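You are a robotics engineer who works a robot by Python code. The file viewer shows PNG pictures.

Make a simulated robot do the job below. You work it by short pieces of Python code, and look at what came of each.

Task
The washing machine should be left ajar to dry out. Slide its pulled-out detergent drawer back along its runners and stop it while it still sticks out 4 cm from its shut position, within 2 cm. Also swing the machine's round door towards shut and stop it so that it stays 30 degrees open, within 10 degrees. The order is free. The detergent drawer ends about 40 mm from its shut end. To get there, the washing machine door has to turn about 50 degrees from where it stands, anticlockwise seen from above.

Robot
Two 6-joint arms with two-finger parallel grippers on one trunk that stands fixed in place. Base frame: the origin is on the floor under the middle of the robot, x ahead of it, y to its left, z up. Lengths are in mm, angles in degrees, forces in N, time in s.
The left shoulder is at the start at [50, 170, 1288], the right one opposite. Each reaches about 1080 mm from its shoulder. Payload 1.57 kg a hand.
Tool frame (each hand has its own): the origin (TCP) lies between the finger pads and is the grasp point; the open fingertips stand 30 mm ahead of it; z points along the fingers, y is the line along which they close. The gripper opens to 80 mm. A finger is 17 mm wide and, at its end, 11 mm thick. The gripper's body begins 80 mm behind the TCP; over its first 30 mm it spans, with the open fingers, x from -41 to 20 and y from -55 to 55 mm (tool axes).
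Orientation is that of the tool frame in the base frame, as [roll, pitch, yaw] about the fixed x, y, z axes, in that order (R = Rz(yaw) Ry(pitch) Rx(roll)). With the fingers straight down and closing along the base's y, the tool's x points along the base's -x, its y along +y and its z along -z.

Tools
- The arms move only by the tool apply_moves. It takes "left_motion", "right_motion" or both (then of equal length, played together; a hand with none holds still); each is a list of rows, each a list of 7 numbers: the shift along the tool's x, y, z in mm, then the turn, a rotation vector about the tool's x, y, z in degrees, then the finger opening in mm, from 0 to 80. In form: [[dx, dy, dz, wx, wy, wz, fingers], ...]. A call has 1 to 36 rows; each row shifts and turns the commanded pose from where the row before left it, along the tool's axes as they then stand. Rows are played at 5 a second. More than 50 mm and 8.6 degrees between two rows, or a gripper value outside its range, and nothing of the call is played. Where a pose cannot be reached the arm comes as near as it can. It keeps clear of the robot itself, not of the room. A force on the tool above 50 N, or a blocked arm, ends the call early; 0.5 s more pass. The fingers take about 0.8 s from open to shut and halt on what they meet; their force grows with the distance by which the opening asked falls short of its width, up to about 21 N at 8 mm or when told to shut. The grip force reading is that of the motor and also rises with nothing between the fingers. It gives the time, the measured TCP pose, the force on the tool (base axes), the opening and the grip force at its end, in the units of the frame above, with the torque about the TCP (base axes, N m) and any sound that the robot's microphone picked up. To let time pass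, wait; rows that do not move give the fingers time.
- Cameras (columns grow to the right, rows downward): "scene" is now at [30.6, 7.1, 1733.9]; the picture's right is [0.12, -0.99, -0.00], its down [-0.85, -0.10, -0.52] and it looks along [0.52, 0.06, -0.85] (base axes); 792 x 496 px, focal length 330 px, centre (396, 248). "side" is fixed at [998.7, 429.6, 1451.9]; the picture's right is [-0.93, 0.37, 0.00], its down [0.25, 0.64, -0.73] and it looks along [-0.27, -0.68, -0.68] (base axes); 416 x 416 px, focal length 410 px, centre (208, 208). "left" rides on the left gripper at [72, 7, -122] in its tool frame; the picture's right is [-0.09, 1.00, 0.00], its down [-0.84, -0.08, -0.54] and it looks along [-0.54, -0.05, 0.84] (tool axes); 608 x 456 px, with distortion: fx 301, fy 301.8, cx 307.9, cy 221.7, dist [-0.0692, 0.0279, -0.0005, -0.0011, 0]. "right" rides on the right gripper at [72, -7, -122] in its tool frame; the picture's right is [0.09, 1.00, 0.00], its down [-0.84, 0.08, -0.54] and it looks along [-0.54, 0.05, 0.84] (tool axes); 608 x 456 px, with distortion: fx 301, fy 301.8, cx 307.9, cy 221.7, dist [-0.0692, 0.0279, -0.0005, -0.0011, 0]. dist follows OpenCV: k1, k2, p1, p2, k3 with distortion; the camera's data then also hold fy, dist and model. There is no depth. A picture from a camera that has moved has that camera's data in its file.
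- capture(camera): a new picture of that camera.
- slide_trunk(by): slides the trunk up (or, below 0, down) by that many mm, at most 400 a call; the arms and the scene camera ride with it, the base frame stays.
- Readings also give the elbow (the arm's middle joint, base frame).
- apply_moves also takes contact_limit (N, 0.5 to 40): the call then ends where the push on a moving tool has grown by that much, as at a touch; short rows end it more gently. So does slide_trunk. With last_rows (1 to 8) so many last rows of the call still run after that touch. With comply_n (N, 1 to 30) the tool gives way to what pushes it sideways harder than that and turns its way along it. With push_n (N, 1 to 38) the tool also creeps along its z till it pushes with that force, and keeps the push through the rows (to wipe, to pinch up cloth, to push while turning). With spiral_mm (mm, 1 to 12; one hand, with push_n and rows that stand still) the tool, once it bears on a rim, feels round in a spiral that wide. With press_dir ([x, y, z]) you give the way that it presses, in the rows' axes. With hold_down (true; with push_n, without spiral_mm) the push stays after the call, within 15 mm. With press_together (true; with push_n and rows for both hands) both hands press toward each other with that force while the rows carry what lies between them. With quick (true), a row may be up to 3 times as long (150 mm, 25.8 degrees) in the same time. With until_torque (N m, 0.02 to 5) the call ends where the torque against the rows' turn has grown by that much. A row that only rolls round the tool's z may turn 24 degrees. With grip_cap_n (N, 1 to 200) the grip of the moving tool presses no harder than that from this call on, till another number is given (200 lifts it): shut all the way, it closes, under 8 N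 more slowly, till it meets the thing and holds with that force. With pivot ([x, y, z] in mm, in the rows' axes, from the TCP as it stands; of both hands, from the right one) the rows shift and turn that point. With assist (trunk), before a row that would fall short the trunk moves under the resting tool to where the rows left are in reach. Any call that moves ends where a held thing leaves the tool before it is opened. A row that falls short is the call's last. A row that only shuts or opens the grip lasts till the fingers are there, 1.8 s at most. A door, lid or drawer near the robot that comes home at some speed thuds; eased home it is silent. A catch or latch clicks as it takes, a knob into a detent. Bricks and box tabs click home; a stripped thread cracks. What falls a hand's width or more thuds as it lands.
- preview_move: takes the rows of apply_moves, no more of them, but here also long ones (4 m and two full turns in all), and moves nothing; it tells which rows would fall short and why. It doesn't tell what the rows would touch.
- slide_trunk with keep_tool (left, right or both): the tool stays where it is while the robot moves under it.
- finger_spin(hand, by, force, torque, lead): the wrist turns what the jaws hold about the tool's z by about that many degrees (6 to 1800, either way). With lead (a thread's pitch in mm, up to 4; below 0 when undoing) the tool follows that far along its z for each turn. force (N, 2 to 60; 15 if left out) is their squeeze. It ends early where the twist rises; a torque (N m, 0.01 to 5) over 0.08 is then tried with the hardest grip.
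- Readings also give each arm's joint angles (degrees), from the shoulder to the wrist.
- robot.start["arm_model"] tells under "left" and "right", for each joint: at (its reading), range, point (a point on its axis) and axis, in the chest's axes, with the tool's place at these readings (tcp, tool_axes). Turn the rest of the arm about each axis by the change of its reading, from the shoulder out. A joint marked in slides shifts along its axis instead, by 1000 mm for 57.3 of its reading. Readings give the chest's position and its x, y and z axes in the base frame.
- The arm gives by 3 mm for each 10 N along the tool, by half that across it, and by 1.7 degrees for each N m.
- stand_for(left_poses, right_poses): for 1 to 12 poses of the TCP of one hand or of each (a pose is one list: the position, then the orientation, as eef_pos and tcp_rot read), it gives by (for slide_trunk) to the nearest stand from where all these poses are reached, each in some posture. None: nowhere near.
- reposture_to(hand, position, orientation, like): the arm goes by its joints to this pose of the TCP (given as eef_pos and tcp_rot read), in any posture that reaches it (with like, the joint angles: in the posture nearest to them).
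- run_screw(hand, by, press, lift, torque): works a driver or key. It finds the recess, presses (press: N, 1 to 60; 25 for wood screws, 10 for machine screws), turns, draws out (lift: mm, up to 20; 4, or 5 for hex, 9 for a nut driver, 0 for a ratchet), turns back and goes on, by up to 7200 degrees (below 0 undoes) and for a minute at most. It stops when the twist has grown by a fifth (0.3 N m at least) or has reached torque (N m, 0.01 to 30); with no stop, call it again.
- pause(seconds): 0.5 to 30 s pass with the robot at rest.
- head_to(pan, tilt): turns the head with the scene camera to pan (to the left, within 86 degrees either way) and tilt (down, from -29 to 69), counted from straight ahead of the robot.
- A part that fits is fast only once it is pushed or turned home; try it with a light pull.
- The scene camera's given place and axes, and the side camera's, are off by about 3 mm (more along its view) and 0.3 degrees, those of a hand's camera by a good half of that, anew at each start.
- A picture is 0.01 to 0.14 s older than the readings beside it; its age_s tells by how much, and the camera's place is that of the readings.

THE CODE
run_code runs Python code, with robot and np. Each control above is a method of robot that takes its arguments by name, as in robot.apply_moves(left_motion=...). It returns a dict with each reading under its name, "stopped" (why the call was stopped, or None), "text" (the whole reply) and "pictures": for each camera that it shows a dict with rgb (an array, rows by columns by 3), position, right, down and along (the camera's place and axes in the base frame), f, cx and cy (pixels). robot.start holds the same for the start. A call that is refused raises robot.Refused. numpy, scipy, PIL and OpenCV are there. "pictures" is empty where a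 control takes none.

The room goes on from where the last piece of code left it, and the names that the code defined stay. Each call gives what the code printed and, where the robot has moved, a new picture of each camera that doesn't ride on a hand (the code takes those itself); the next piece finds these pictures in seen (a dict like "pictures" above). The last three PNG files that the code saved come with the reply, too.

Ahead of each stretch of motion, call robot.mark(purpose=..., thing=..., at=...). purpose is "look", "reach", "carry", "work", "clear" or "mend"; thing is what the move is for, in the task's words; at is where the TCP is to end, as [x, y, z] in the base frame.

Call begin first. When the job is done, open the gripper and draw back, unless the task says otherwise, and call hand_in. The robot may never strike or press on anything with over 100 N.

Request:
begin()

```text
The code runs in /workdir/runs/start0.
t: 0.0
left_eef_pos: [794.0, 170.3, 1065.8]
left_tcp_rot: [180.0, -0.1, 180.0]
left_wrist_force: [0.1, 0.1, 0.1]
left_ft_torque: [-0.03, 0.01, -0.03]
left_gripper_width: 80.1
left_grasp_force: 0.1
left_joint angles: [0.0, 0.0, 8.8, 10.8, 0.0, -90.0, 0.0]
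left_elbow: [689.2, 170.4, 1286.5]
right_eef_pos: [558.1, -468.3, 1066.3]
right_tcp_rot: [-179.8, -0.1, -180.0]
right_wrist_force: [0.8, 0.0, -0.1]
right_ft_torque: [0.02, 0.0, -0.01]
right_gripper_width: 80.5
right_grasp_force: 0.1
right_joint angles: [30.4, 0.0, 5.4, 5.4, 0.0, -89.9, -30.4]
right_elbow: [470.4, -418.0, 1287.8]
trunk travel left (down, up): [-793.0, 177.0]
chest position: [2.6, -0.1, 1287.7]
chest axes: [[1.0, 0.0, -0.0014], [0.0, 1.0, 0.0004], [0.0014, -0.0004, 1.0]]
head pan, tilt: [6.6, 58.4]
at 0 s; pictures: scene, side
```

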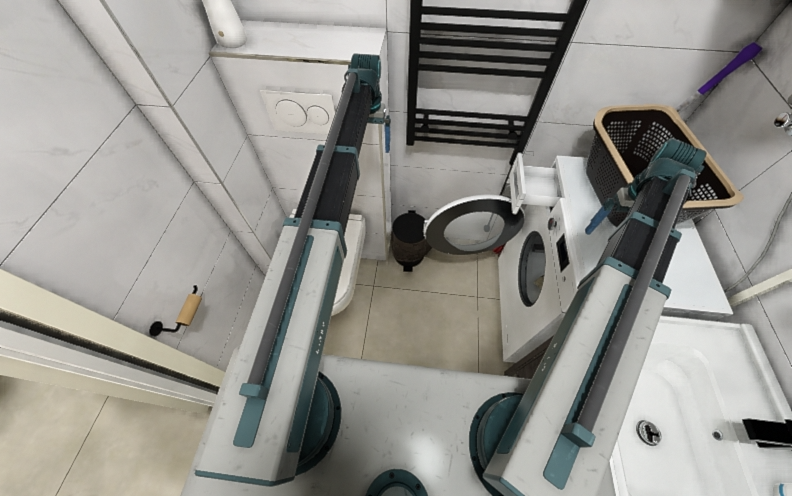

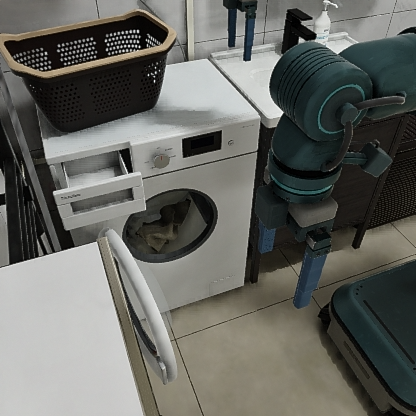

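```python
from PIL import Image
import json
S=robot.start
print(S.keys())
print(S['arm_model'])
for k,p in S['pictures'].items():
    print(k,{a:b for a,b in p.items() if a!='rgb'})
def crop(p,box,s,name):
    im=Image.fromarray(p['rgb']).crop(box); im=im.resize((im.width*s,im.height*s),Image.BICUBIC); im.save(name)
crop(S['pictures']['scene'],(400,120,660,380),4,'a.png')
crop(S['pictures']['side'],(20,100,280,400),4,'b.png')
```

```text
dict_keys(['stopped', 'text', 't', 'left_eef_pos', 'left_tcp_rot', 'left_wrist_force', 'left_ft_torque', 'left_gripper_width', 'left_grasp_force', 'left_joint angles', 'left_elbow', 'right_eef_pos', 'right_tcp_rot', 'right_wrist_force', 'right_ft_torque', 'right_gripper_width', 'right_grasp_force', 'right_joint angles', 'right_elbow', 'trunk travel left (down, up)', 'chest position', 'chest axes', 'head pan, tilt', 'pictures', 'arm_model'])
{'left': {'at': [0.0, 0.0, 8.77, 10.83, 0.0, -89.98, 0.0], 'range': [[-107.0, 107.0], [0.0, 0.0], [0.0, 14.0], [0.0, 14.0], [-164.0, 164.0], [-115.0, 115.0], [-172.0, 172.0]], 'point': [[48.3, 170.5, -109.3], [48.1, 170.6, 0.7], [481.2, 170.6, 1.3], [690.1, 170.6, 1.6], [690.1, 170.6, 1.6], [790.1, 170.6, 1.8], [790.3, 170.6, -63.2]], 'axis': [[-0.0014, 0.0004, 1.0], [0.0, 0.0, 0.0], [1.0, 0.0, 0.0014], [1.0, 0.0, 0.0014], [-1.0, 0.0, -0.0014], [0.0, -1.0, 0.0004], [-0.0018, 0.0004, 1.0]], 'slides': [False, False, True, True, False, False, False], 'tcp': [790.5, 170.5, -218.2], 'tool_axes': [[-1.0, 0.0, -0.0018], [0.0, 1.0, -0.0004], [0.0018, -0.0004, -1.0]]}, 'right': {'at': [30.45, 0.01, 5.36, 5.36, -0.03, -89.89, -30.42], 'range': [[-107.0, 107.0], [0.0, 0.0], [0.0, 14.0], [0.0, 14.0], [-164.0, 164.0], [-115.0, 115.0], [-172.0, 172.0]], 'point': [[48.3, -169.5, -109.1], [48.1, -169.4, 0.9], [370.2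, -358.7, 1.4], [468.1, -416.3, 1.6], [468.1, -416.3, 1.6], [554.3, -467.0, 1.7], [554.5, -467.1, -63.3]], 'axis': [[0.0014, -0.0004, -1.0], [0.0, 0.0, 0.0], [0.8621, -0.5067, 0.0015], [0.8621, -0.5067, 0.0015], [0.8621, -0.5067, 0.0015], [-0.5067, -0.8621, 0.0003], [0.0028, -0.0019, -1.0]], 'slides': [False, False, True, True, False, False, False], 'tcp': [554.9, -467.4, -218.3], 'tool_axes': [[-1.0, 0.0005, -0.0028], [0.0005, 1.0, -0.0019], [0.0028, -0.0019, -1.0]]}}
scene {'position': array([  30.6,    7.1, 1733.9]), 'right': array([ 1.157e-01, -9.933e-01, -6.000e-04]), 'down': array([-0.8464, -0.0983, -0.5235]), 'along': array([ 0.5199,  0.0611, -0.8521]), 'f': 330.0, 'cx': 396.0, 'cy': 248.0, 'age_s': 0.04}
right {'position': array([ 487.5, -474.8, 1188.4]), 'right': array([-0.0915,  0.9958, -0.0027]), 'down': array([0.8374, 0.0783, 0.5409]), 'along': array([ 0.5388,  0.0472, -0.8411]), 'f': 301.0, 'cx': 307.9, 'cy': 221.7, 'fy': 301.8, 'dist': array([-0.0692,  0.0279, -0.0005, -0.0011,  0.    ]), 'model': 'radial', 'age_s': 0.033}
left {'position': array([ 720.6,  175.5, 1188.3]), 'right': array([ 0.0931,  0.9957, -0.0012]), 'down': array([ 0.8379, -0.0778,  0.5404]), 'along': array([ 0.5379, -0.0513, -0.8415]), 'f': 301.0, 'cx': 307.9, 'cy': 221.7, 'fy': 301.8, 'dist': array([-0.0692,  0.0279, -0.0005, -0.0011,  0.    ]), 'model': 'radial', 'age_s': 0.04}
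side {'position': array([ 998.7,  429.6, 1451.9]), 'right': array([-0.9284,  0.3715,  0.    ]), 'down': array([ 0.2543,  0.6357, -0.7288]), 'along': array([-0.2707, -0.6767, -0.6847]), 'f': 410.2, 'cx': 208.0, 'cy': 208.0, 'age_s': 0.053}
at 0 s; pictures: a.png, b.png
```

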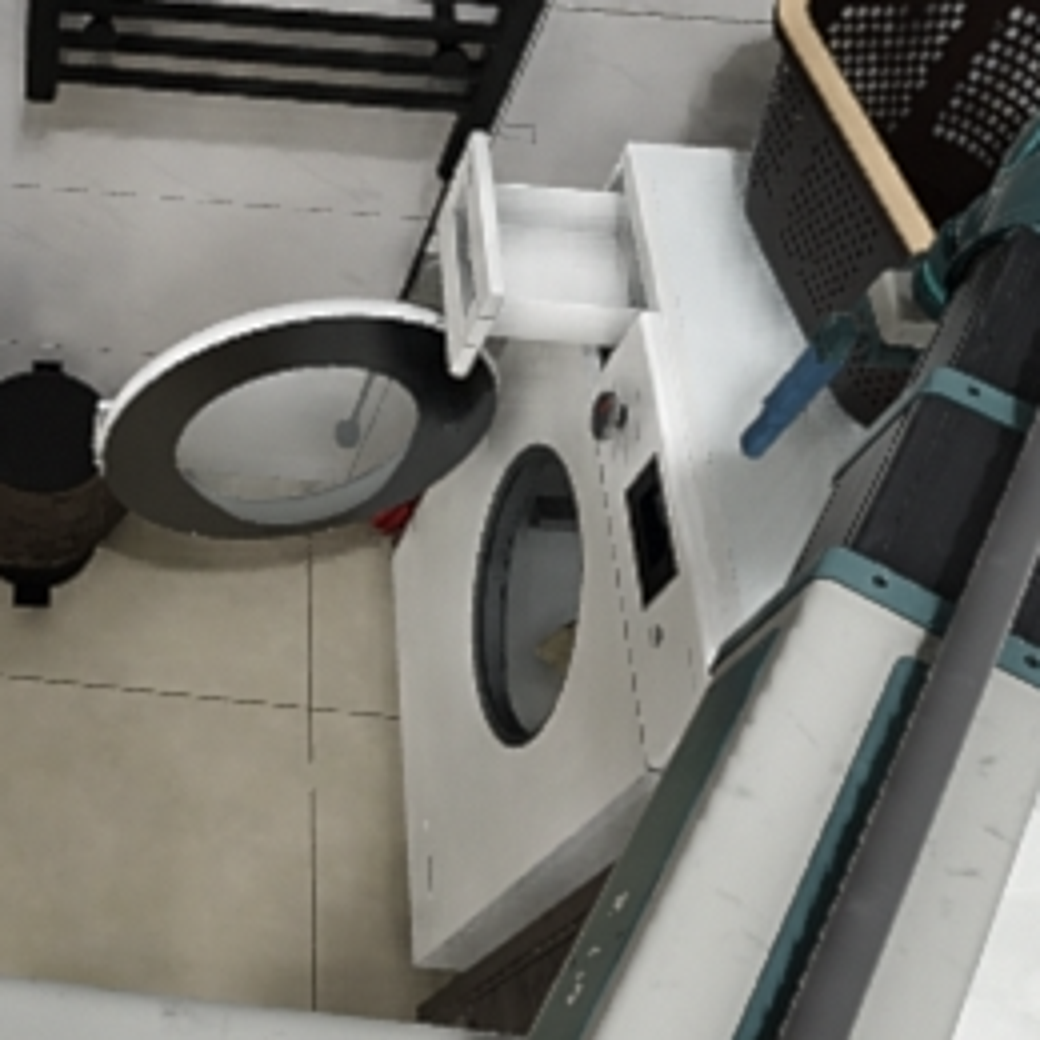

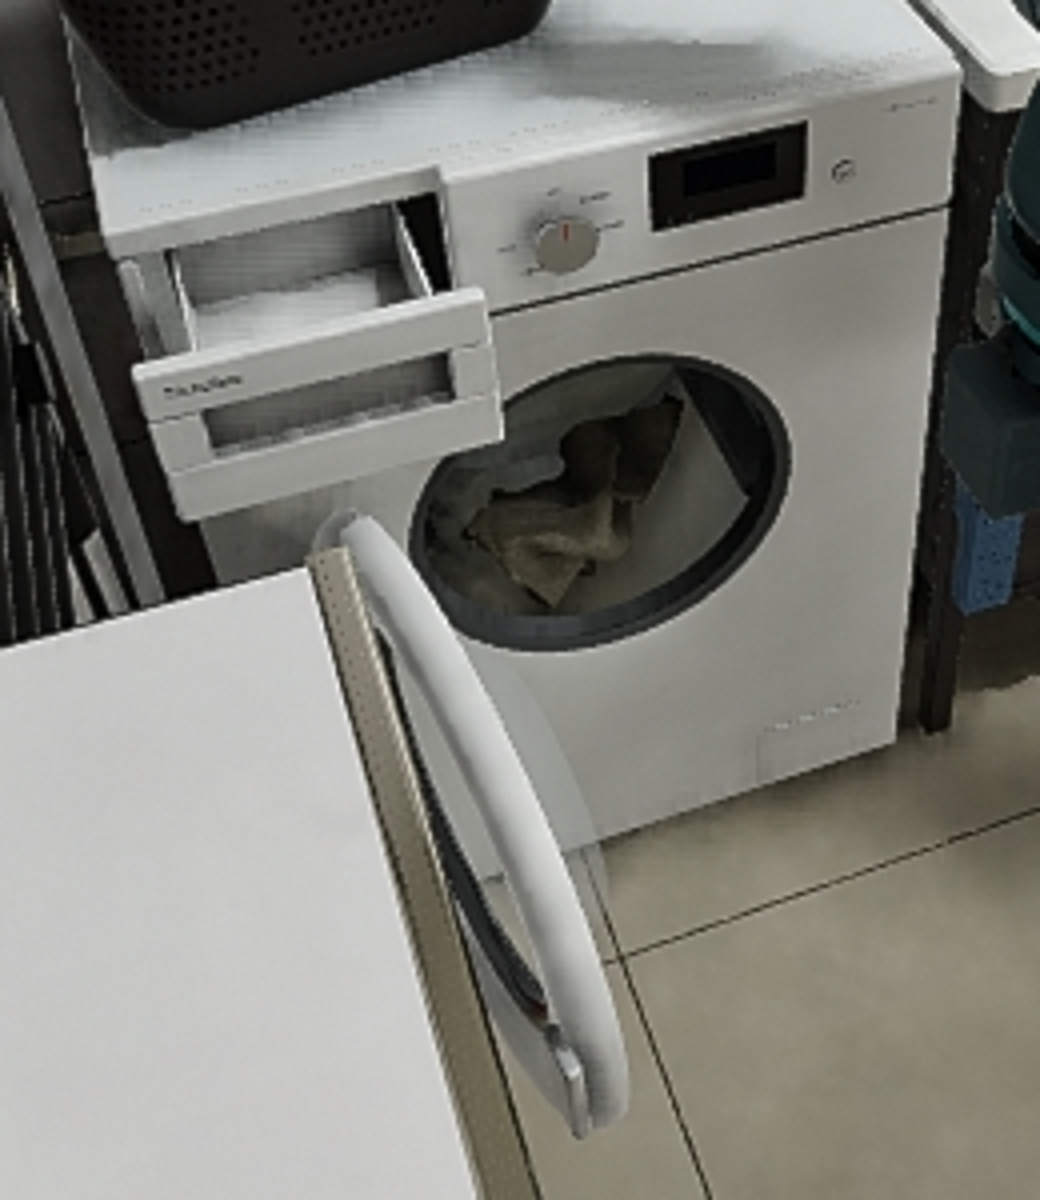

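```python
import cv2
P=S['pictures']
def ray(p,u,v):
    if 'dist' in p:
        K=np.array([[p['f'],0,p['cx']],[0,p['fy'],p['cy']],[0,0,1]])
        x,y=cv2.undistortPoints(np.array([[[u,v]]],float),K,np.array(p['dist']))[0,0]
    else:
        x,y=(u-p['cx'])/p['f'],(v-p['cy'])/p['f']
    d=np.array(p['along'])+x*np.array(p['right'])+y*np.array(p['down'])
    return np.array(p['position']),d/np.linalg.norm(d)
def proj(p,X):
    X=np.atleast_2d(X).astype(float)-p['position']
    c=np.stack([X@p['right'],X@p['down'],X@p['along']],1)
    if 'dist' in p:
        K=np.array([[p['f'],0,p['cx']],[0,p['fy'],p['cy']],[0,0,1]])
        return cv2.projectPoints(c,np.zeros(3),np.zeros(3),K,np.array(p['dist']))[0][:,0]
    return np.stack([p['cx']+p['f']*c[:,0]/c[:,2],p['cy']+p['f']*c[:,1]/c[:,2]],1)
def tri(*rs):
    A=np.zeros((3,3));b=np.zeros(3)
    for o,d in rs:
        M=np.eye(3)-np.outer(d,d);A+=M;b+=M@o
    X=np.linalg.solve(A,b)
    return X.round(1),[round(float(np.linalg.norm(np.cross(X-o,d))),1) for o,d in rs]
def onp(r,ax,val):
    o,d=r;return (o+d*(val-o[ax])/d[ax]).round(1)
sc=lambda u,v:ray(P['scene'],400+u/4-.5,120+v/4-.5)
sd=lambda u,v:ray(P['side'],20+u/4-.5,100+v/4-.5)
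pairs={'drawer top far front':((474,132),(133,369)),'drawer top near front':((490,298),(485,291)),'drawer bottom near':((455,376),(503,438)),
'mach top far corner':((628,145),(108,240)),'notch':((645,312),(442,181)),'mach bottom near':((415,966),(896,742)),
'disp tl':((657,453),(649,156)),'disp br':((646,609),(805,197)),'disp bl':((625,492),(653,231)),'disp tr':((679,568),(808,121)),'seam near':((645,769),(950,205)),'knob':((603,416),(567,245))}
for k,(a,b) in pairs.items(): print(k,tri(sc(*a),sd(*b)))
Image.fromarray(P['left']['rgb']).resize((1216,912),Image.BICUBIC).save('a.png')
Image.fromarray(P['right']['rgb']).resize((1216,912),Image.BICUBIC).save('b.png')
Image.fromarray(P['scene']['rgb']).resize((1584,992),Image.BICUBIC).save('c.png')
```

```text
drawer top far front (array([1062.6, -349. ,  842.1]), [3.3, 3.3])
drawer top near front (array([ 857.9, -350.3,  836.1]), [4.3, 4.3])
drawer bottom near (array([ 860.9, -353.4,  715.9]), [1.4, 1.4])
mach top far corner (array([1065.3, -495.2,  835.3]), [0.2, 0.2])
notch (array([ 854.7, -482.1,  834.3]), [0.3, 0.3])
mach bottom near (array([ 473.1, -481.1,   28. ]), [0.3, 0.3])
disp tl (array([ 712.5, -478. ,  820.8]), [0.8, 0.8])
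disp br (array([ 596.4, -477.2,  758.5]), [0.7, 0.7])
disp bl (array([ 713. , -476.6,  758.9]), [0.6, 0.6])
disp tr (array([ 597.2, -474.5,  825.4]), [1.3, 1.3])
seam near (array([ 472.9, -477.8,  717.1]), [1.0, 1.0])
knob (array([ 780.4, -459.3,  777. ]), [0.8, 0.8])
at 0 s; pictures: a.png, b.png, c.png
```

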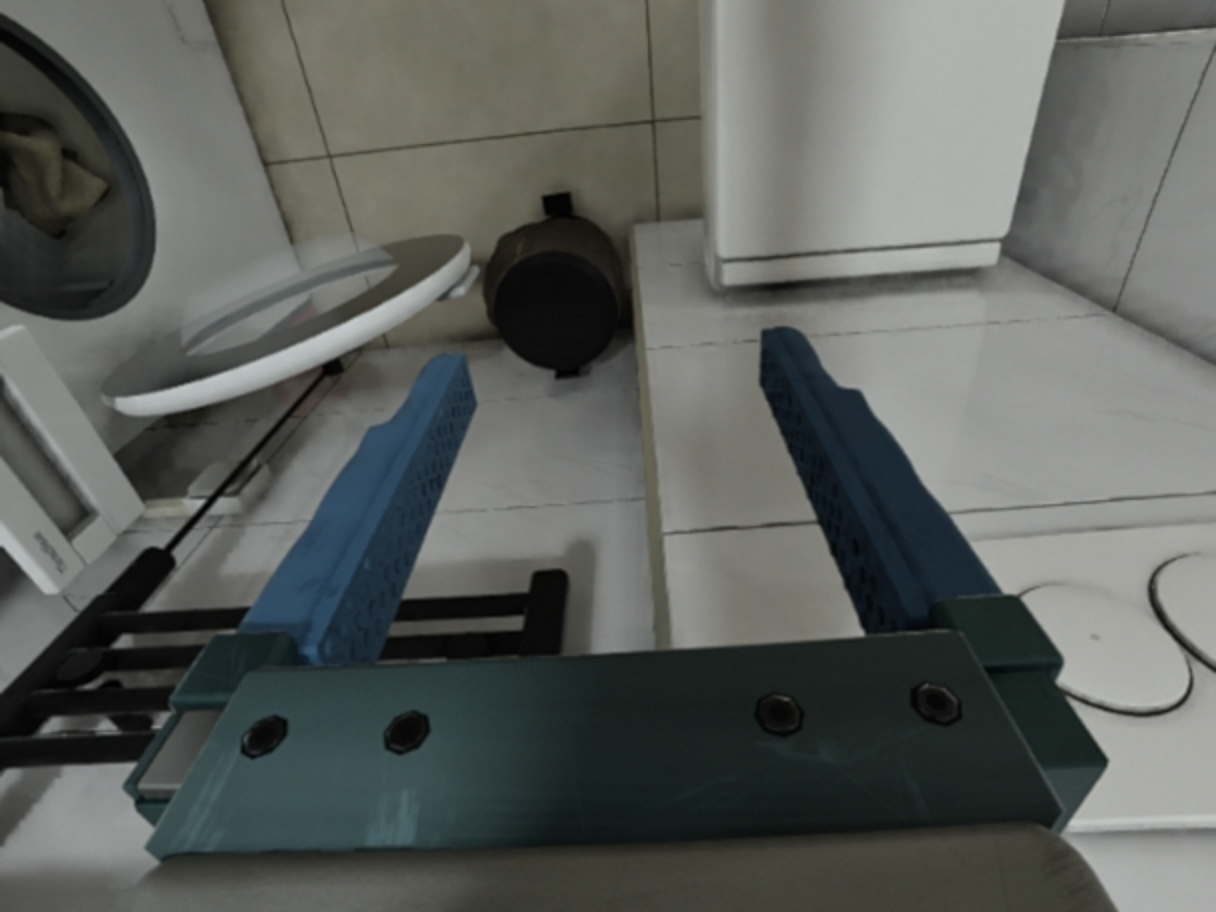

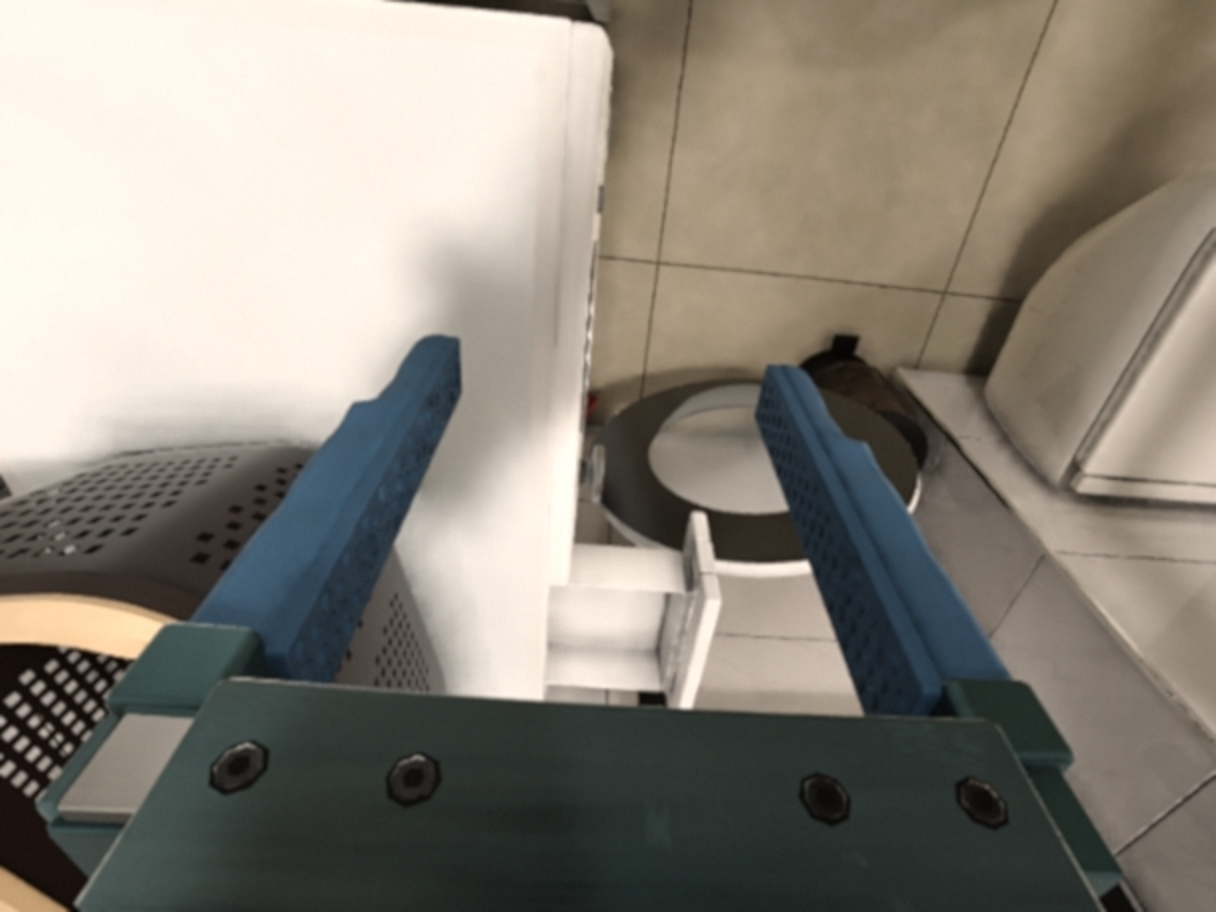

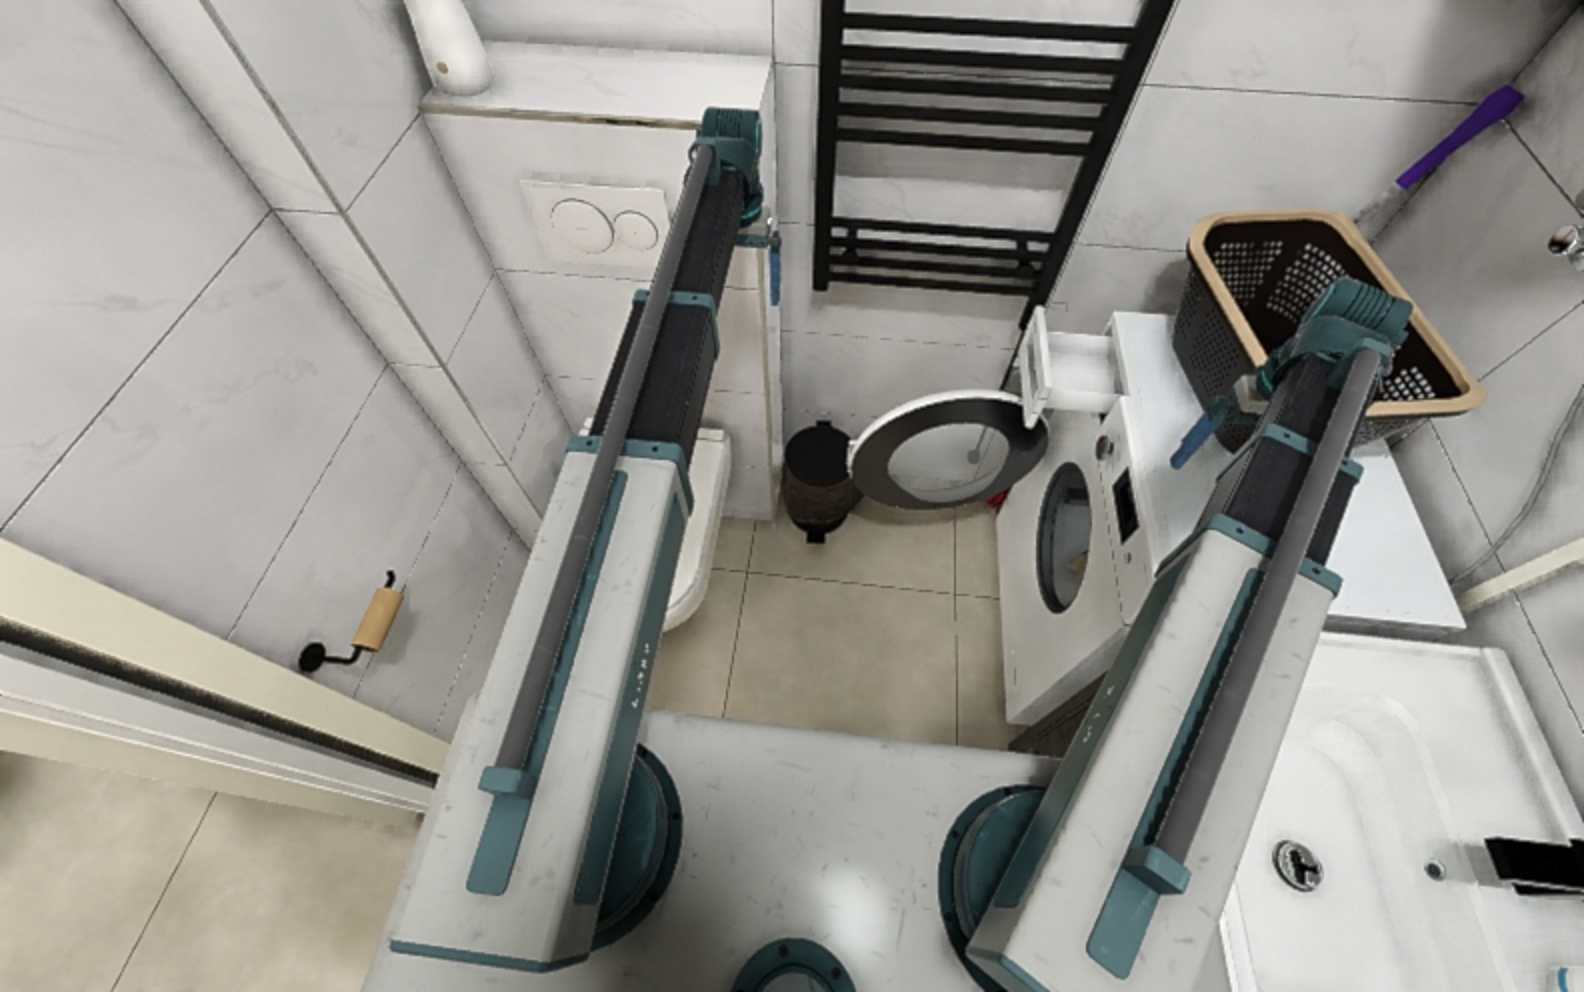

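```python
from PIL import ImageDraw
def gcrop(p,box,s,name,pts=None,gamma=1.0,grid=10):
    a=p['rgb']
    if gamma!=1: a=(255*(a/255.)**gamma).astype(np.uint8)
    im=Image.fromarray(a).crop(box); im=im.resize((im.width*s,im.height*s),Image.BICUBIC)
    d=ImageDraw.Draw(im)
    if grid:
        for u in range((box[0]//grid+1)*grid,box[2],grid):
            x=(u-box[0]+.5)*s; d.line([x,0,x,6],fill='red'); 
            if u%(2*grid)==0:d.text((x-8,7),str(u),fill='red')
        for v in range((box[1]//grid+1)*grid,box[3],grid):
            y=(v-box[1]+.5)*s; d.line([0,y,6,y],fill='red'); 
            if v%(2*grid)==0:d.text((8,y-5),str(v),fill='red')
    if pts:
        for X,c in pts:
            for u,v in proj(p,X):
                x=(u-box[0]+.5)*s;y=(v-box[1]+.5)*s; d.ellipse([x-1.5,y-1.5,x+1.5,y+1.5],fill=c)
    im.save(name)
gcrop(P['scene'],(410,180,560,320),8,'a.png')
gcrop(P['left'],(30,90,260,230),6,'b.png',gamma=.8)
gcrop(P['right'],(260,170,480,370),6,'c.png')
```

```text
at 0 s; pictures: a.png, b.png, c.png
```

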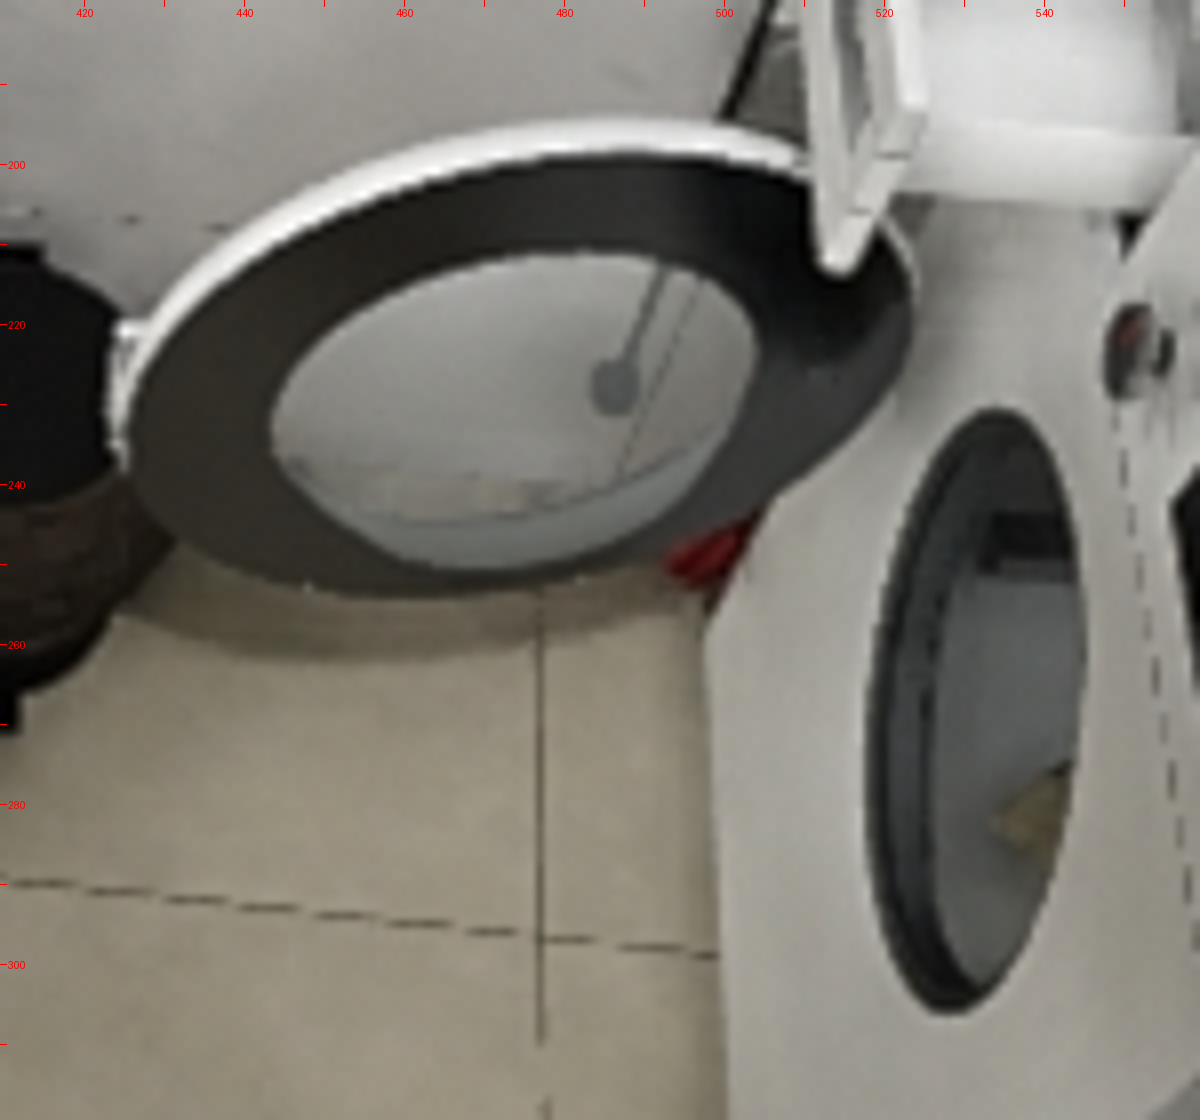

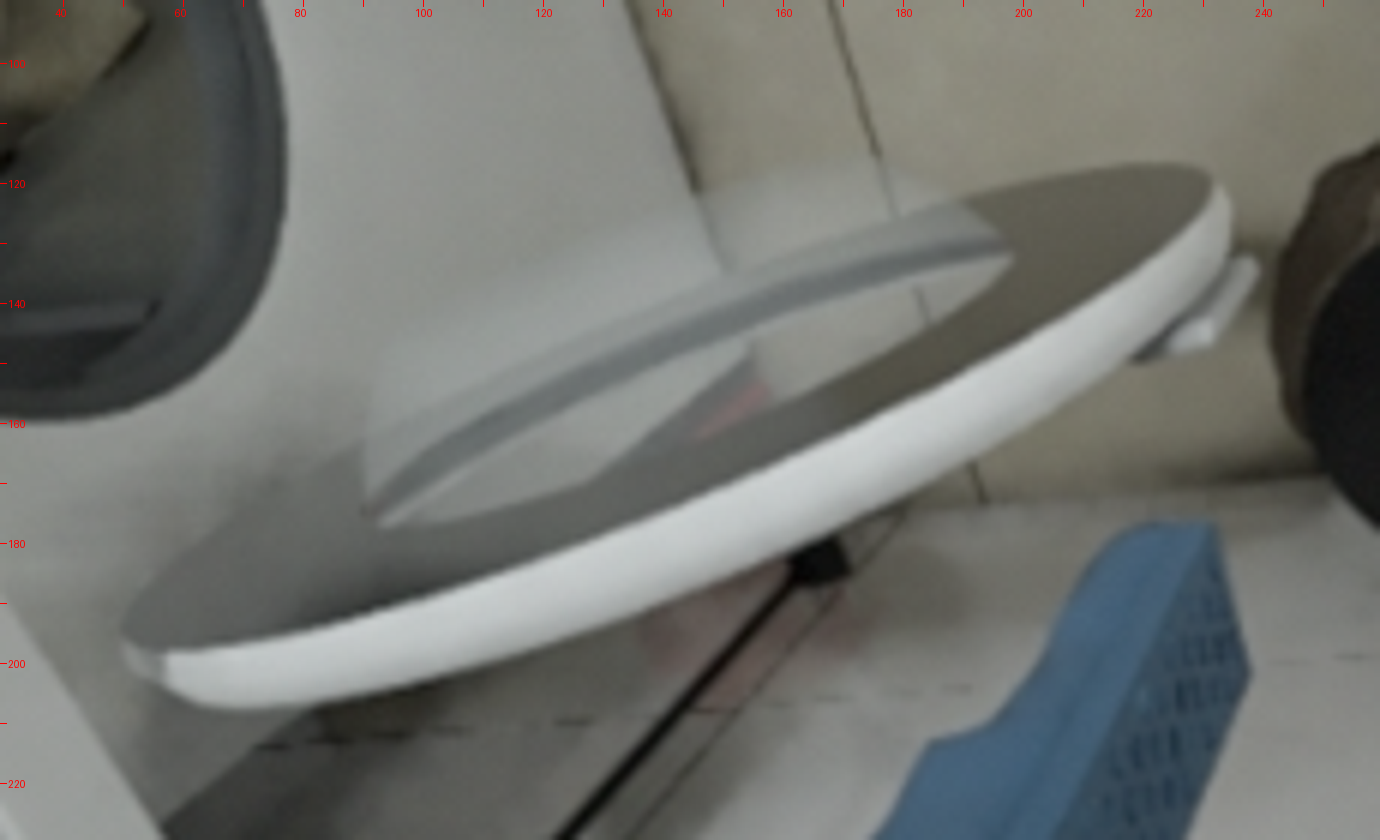

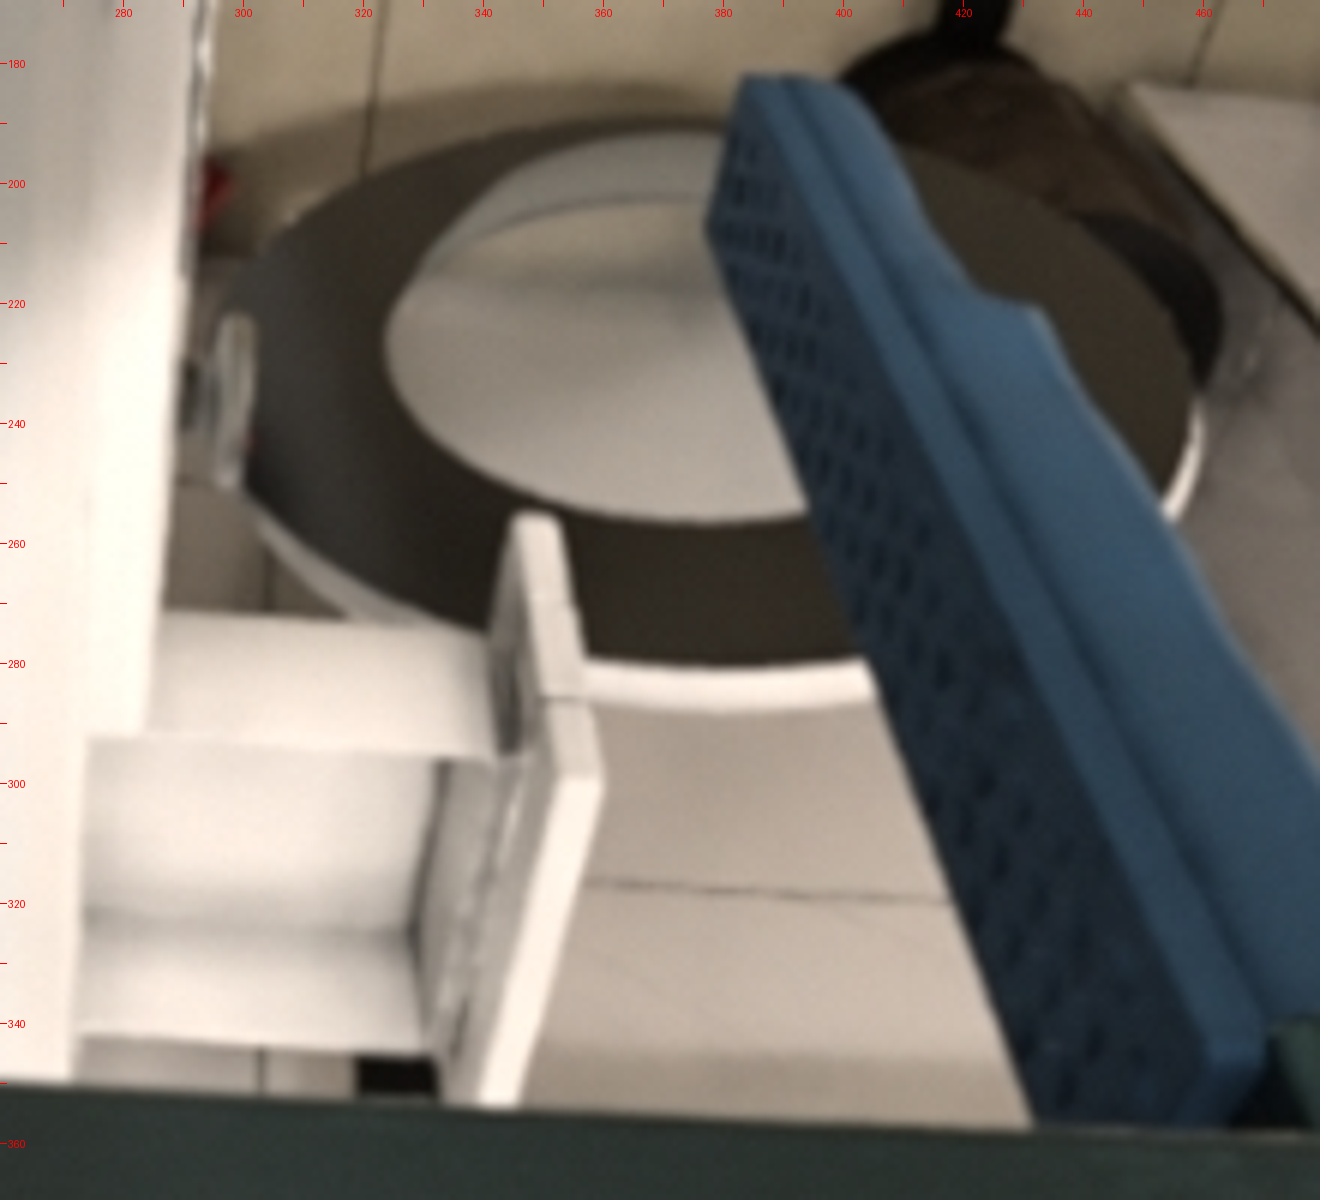

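```python
from scipy.optimize import least_squares
def cr(p,box,s): return lambda u,v: ray(p,box[0]+u/s-.5,box[1]+v/s-.5)
A=cr(P['scene'],(410,180),8);B=cr(P['left'],(30,90),6);C=cr(P['right'],(260,170),6)
outer=[A(*q) for q in [(127,430),(160,343),(250,260),(400,186),(520,158),(640,151),(760,163),(900,270),(912,330),(860,425),(780,492),(600,574),(420,598),(260,577),(160,515)]]+\
[B(*q) for q in [(122,632),(200,650),(400,607),(600,540),(800,452),(1000,348),(1150,252),(1213,182),(1150,163),(1000,190),(200,545)]]+\
[C(*q) for q in [(720,668),(600,660),(850,660),(400,603),(280,527),(270,240),(400,160),(600,118),(1050,200),(1170,320),(1192,420),(1170,495)]]
inner=[A(*q) for q in [(270,430),(320,345),(450,272),(600,252),(720,282),(758,350),(720,460)]]+[C(*q) for q in [(385,345),(430,435),(700,522),(800,513),(560,503)]]+[B(*q) for q in [(1012,258),(850,370),(600,475),(400,525)]]
def circ_res(rs,c,ang,R):
    a=np.radians(ang); u=np.array([-np.cos(a),np.sin(a),0]); n=np.array([np.sin(a),np.cos(a),0])
    t=np.linspace(0,2*np.pi,1440); pts=c+R*(np.outer(np.cos(t),u)+np.outer(np.sin(t),[0,0,1]))
    out=[]
    for o,d in rs:
        dist=np.linalg.norm(np.cross(pts-o,d),axis=1).min()
        X=o+d*((c-o)@n)/(d@n)
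        out.append(dist*np.sign(np.linalg.norm(X-c)-R))
    return out
f=least_squares(lambda q:circ_res(outer,q[:3],q[3],q[4])+circ_res(inner,q[:3],q[3],q[5]),[950,-240,450,80,220,140],diff_step=1e-3,loss='soft_l1',f_scale=2)
print(f.x.round(1),np.round(f.fun,1)); door0=f.x.copy()
port=[A(*q) for q in [(995,407),(1060,480),(1087,640),(1060,830),(1000,975),(945,1015),(885,930),(865,750),(890,560),(935,450)]]+[sd(*q) for q in [(410,540),(450,455),(550,378),(660,352),(760,385),(792,460),(750,550),(660,622),(560,651),(470,635)]]+[B(*q) for q in [(287,170),(262,320),(180,395),(50,422),(262,10)]]
g=least_squares(lambda q:circ_res(port,q[:3],q[3],q[4]),[770,-478,450,0.5,160],x_scale=1,loss='soft_l1',f_scale=2)
print(g.x.round(1),np.round(g.fun,1))
SC=cr(P['scene'],(0,0),2);L=cr(P['left'],(0,0),2);Rr=cr(P['right'],(0,0),2)
print('rad bottom left',tri(SC(820,289),L(549,572)))
print('rad bottom right',tri(SC(1024,326),L(165,552)))
print('cistern floor corner',tri(SC(772,520),L(633,226),Rr(895,368)))
print('cistern top corner',onp(sd(345,548),0,1000),onp(SC(420,108),0,1000))
print('toilet lid back',tri(SC(724,430),L(721,284),Rr(1078,492)))
print('bin top',tri(SC(820,455),L(555,310)))
print('handle top',tri(A(120,322),B(1205,345),sd(574,1062)))
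print('handle bottom',tri(B(1252,262),sd(580,1135)))
print('drawer near top front',tri(C(601,778),A(926,108),sd(485,291)))
print('drawer near top back',onp(C(560,778),2,836))
print('drawer near bottom front',tri(C(555,515),A(828,272),sd(503,438)))
print('notch',onp(C(145,735),2,836),onp(C(88,735),2,836))
print('front edge', [onp(Rr(*q),2,836) for q in [(611,60),(597,240),(583,430),(569,580)]])
```

```text
[ 930.6 -248.   484.3   79.6  222.3  140.9] [ 1.8  3.5  3.1  3.2  2.   0.4  1.  -4.6 -2.  -2.8 -2.6 -0.6 -2.2 -2.
 -2.  -2.3 -4.2 -2.  -0.4 -0.7 -1.1 -0.7  4.6  1.9  1.3  1.5  0.5  1.5
  0.2  2.8  4.6  4.8  3.5 -0.1 -0.3 -4.1 -4.4 -2.2  0.2  0.2  1.4  0.1
 -0.6 -4.9  9.3  2.2  1.4 -0.9 -1.7  0.4 -1.2 -0.8 -2.7 -5.8]
[ 7.602e+02 -4.842e+02  4.837e+02 -6.000e-01  1.622e+02] [-1.1 -0.7  1.1 -2.1 -2.8  1.5 -0.5 -0.7  0.   0.2  3.2  0.3  0.7  1.3
  0.8  0.3 -3.6 -1.7  0.2 -0.1  0.7  2.6 -1.9 -6.3  3.2]
rad bottom left (array([1100.2,   77.8,  801.3]), [3.1, 3.1])
rad bottom right (array([1119.6, -357.6,  722.9]), [7.5, 7.5])
cistern floor corner (array([990. , 180.8,  10.3]), [4.9, 3.1, 2.8])
cistern top corner [1000.   473.2 1496.1] [1000.   698.9 1181.6]
toilet lid back (array([962.5, 279.8, 476.5]), [3.1, 3.6, 2.4])
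bin top (array([1027.1,   53. ,  323.6]), [0.1, 0.1])
handle top (array([927.9, -19.8, 532.3]), [2.7, 2.3, 3.9])
handle bottom (array([930.6, -30.1, 413.1]), [4.0, 4.0])
drawer near top front (array([ 858.5, -356.2,  836.9]), [1.7, 1.9, 1.0])
drawer near top back [ 859.8 -365.7  836. ]
drawer near bottom front (array([ 861. , -352.6,  716.4]), [0.4, 1.9, 1.5])
notch [ 853.6 -482.2  836. ] [ 855.1 -497.7  836. ]
front edge [array([ 485.6, -478.7,  836. ]), array([ 575.5, -479.1,  836. ]), array([ 703.7, -479.2,  836. ]), array([ 847.8, -481.9,  836. ])]
at 0 s; pictures: none, as the robot has not moved
```

```python
from scipy.spatial.transform import Rotation as Ro, Slerp
SD=cr(P['side'],(0,0),1)
print('basket far front',tri(SC(1190,245),SD(17,70)),'near front',tri(SC(1262,372),SD(163,50)))
print('basket rim in right cam',[onp(Rr(*q),2,1060) for q in [(160,615),(0,598)]])
print('sink front',[onp(SC(*q),2,850) for q in [(1222,920),(1232,985)]],onp(sd(990,100),2,850))
print('chest front',[onp(SC(*q),2,1180) for q in [(650,710),(1060,758),(365,985),(468,700)]])
def Rof(r,h='right'): return Ro.from_euler('xyz',r[h+'_tcp_rot'],degrees=True)
R0=Ro.from_matrix(np.diag([-1.,1,-1]))
def tiltR(z):
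    z=np.array(z,float);z/=np.linalg.norm(z);ax=np.cross([0,0,-1],z);s=np.linalg.norm(ax)
    return Ro.from_rotvec(ax/s*np.arctan2(s,-z[2]))*R0
def rows_from(p0,Rs,poses,grip):
    rows=[];p=np.array(p0,float);R=Rs
    for i,(q,Q) in enumerate(poses):
        g=grip[i] if hasattr(grip,'__len__') else grip
        rows.append([float(v) for v in (*R.inv().apply(q-p),*(R.inv()*Q).as_rotvec(degrees=True),g)]);p=q;R=Q
    return rows
def ease(n): t=np.arange(1,n+1)/n; return t*t*(3-2*t)
def level_path(p0,Rs,xy,Re,n,ctrl=None):
    p0=np.array(p0,float);wz=p0[2]-220*Rs.apply([0,0,1])[2];sl=Slerp([0,1],Ro.concatenate([Rs,Re]));xy=np.array(xy,float)
    c=(p0[:2]+xy)/2 if ctrl is None else np.array(ctrl,float);out=[]
    for s in ease(n):
        Q=sl(min(s,1));q=(1-s)**2*p0[:2]+2*s*(1-s)*c+s*s*xy
        out.append((np.array([*q,wz+220*Q.apply([0,0,1])[2]]),Q))
    return out
Rd=tiltR([.33,-.5,-.8]);print(Rd.as_matrix().round(2))
tips=np.array([[sx*8.5,sy*11,30] for sx in(-1,1) for sy in(-1,1)]);print(Rd.apply(tips).round(1))
path=level_path(S['right_eef_pos'],Rof(S),(940,-300),Rd,16,ctrl=(690,-340))
rows=rows_from(S['right_eef_pos'],Rof(S),path,np.clip(np.linspace(70,-40,16),0,80))
print(path[-1][0]);print(robot.preview_move(right_motion=rows)['text'])
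```

```text
basket far front (array([1060.8, -557.8, 1023.2]), [22.5, 22.5]) near front (array([ 726.8, -564.2, 1040.6]), [4.5, 4.5])
basket rim in right cam [array([ 648.9, -608.9, 1060. ]), array([ 646.4, -658.7, 1060. ])]
sink front [array([  69.8, -474.7,  850. ]), array([   9.9, -472.3,  850. ])] [ 487.  -415.1  850. ]
chest front [array([ 150.9,  139.8, 1180. ]), array([ 151.9, -191.4, 1180. ]), array([ -50.3,  289.9, 1180. ]), array([ 141.4,  291.5, 1180. ])]
[[-0.94  0.09  0.33]
 [-0.09  0.86 -0.5 ]
 [-0.33 -0.5  -0.8 ]]
[[ 16.9 -23.7 -15.7]
 [ 18.9  -4.8 -26.7]
 [  0.9 -25.3 -21.3]
 [  2.9  -6.3 -32.3]]
[ 940.         -300.         1110.20144467]
every row is in reach
at 0 s; pictures: scene, side
```

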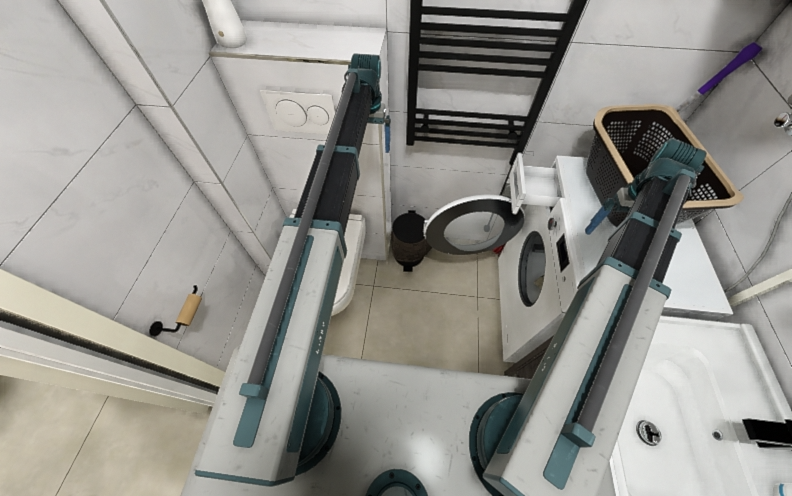

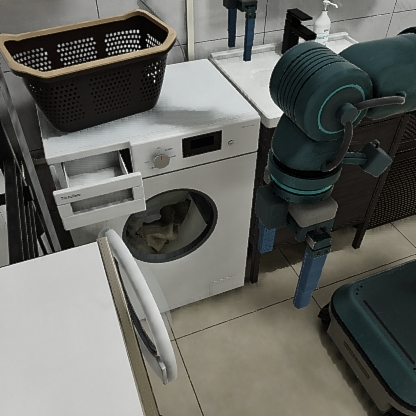

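```python
robot.mark(purpose='reach',thing='detergent drawer',at=[940,-300,838])
r=robot.apply_moves(right_motion=rows);print(r['text'])
if r['stopped'] is None:
    pw=robot.capture(camera='right')['pictures']['right']
    r=robot.slide_trunk(by=float(838-r['right_eef_pos'][2]));print(r['text'])
p1=robot.capture(camera='right')['pictures']['right']
gcrop(p1,(0,0,608,456),2,'a.png',grid=20)
```

```text
t: 3.0
left_eef_pos: [794.0, 170.7, 1065.4]
left_tcp_rot: [180.0, -0.1, 180.0]
left_wrist_force: [-1.0, -0.5, 0.3]
left_ft_torque: [0.0, 0.01, 0.01]
left_gripper_width: 80.1
left_grasp_force: 0.1
left_joint angles: [0.0, 0.0, 8.8, 10.8, 0.0, -90.0, 0.0]
left_elbow: [689.2, 170.4, 1286.5]
right_eef_pos: [830.2, -323.4, 1092.3]
right_tcp_rot: [-155.6, 15.4, -176.6]
right_wrist_force: [0.0, -1.1, 0.2]
right_ft_torque: [0.03, 0.05, 0.01]
right_gripper_width: 0.2
right_grasp_force: 17.1
right_joint angles: [5.3, 0.0, 9.2, 9.2, -22.9, -72.4, -1.8]
right_elbow: [670.9, -228.4, 1290.5]
right hand out of reach, approached as far as the arm can: row 12 (row 12: the arm can't take that pose from this posture; short by 37.0 mm and 3.0 degrees)
right joints allow a turn about the tool's z of: [170.0, -170.0]
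trunk travel left (down, up): [-793.0, 177.0]
chest position: [3.0, 0.4, 1287.7]
chest axes: [[1.0, 0.0001, -0.0018], [-0.0001, 1.0, 0.0001], [0.0018, -0.0001, 1.0]]
head pan, tilt: [6.6, 58.4]
t: 6.3
left_eef_pos: [794.7, 169.4, 811.2]
left_tcp_rot: [180.0, -0.1, 180.0]
left_wrist_force: [0.4, 0.1, -1.3]
left_ft_torque: [0.0, 0.0, -0.05]
left_gripper_width: 80.1
left_grasp_force: 0.0
left_joint angles: [0.0, 0.0, 8.8, 10.8, 0.0, -90.0, 0.0]
left_elbow: [694.6, 168.9, 1033.0]
right_eef_pos: [829.1, -324.9, 837.0]
right_tcp_rot: [-155.6, 15.4, -176.6]
right_wrist_force: [-0.7, 0.7, -0.5]
right_ft_torque: [0.02, 0.01, -0.02]
right_gripper_width: 0.2
right_grasp_force: 16.7
right_joint angles: [5.3, 0.0, 9.2, 9.2, -22.9, -72.4, -1.8]
right_elbow: [669.2, -225.3, 1034.2]
trunk travel left (down, up): [-539.0, 431.0]
chest position: [1.2, -0.2, 1033.2]
chest axes: [[1.0, 0.0, -0.0018], [0.0, 1.0, 0.0001], [0.0018, -0.0001, 1.0]]
head pan, tilt: [6.6, 58.4]
at 6 s; pictures: scene, side, a.png
```

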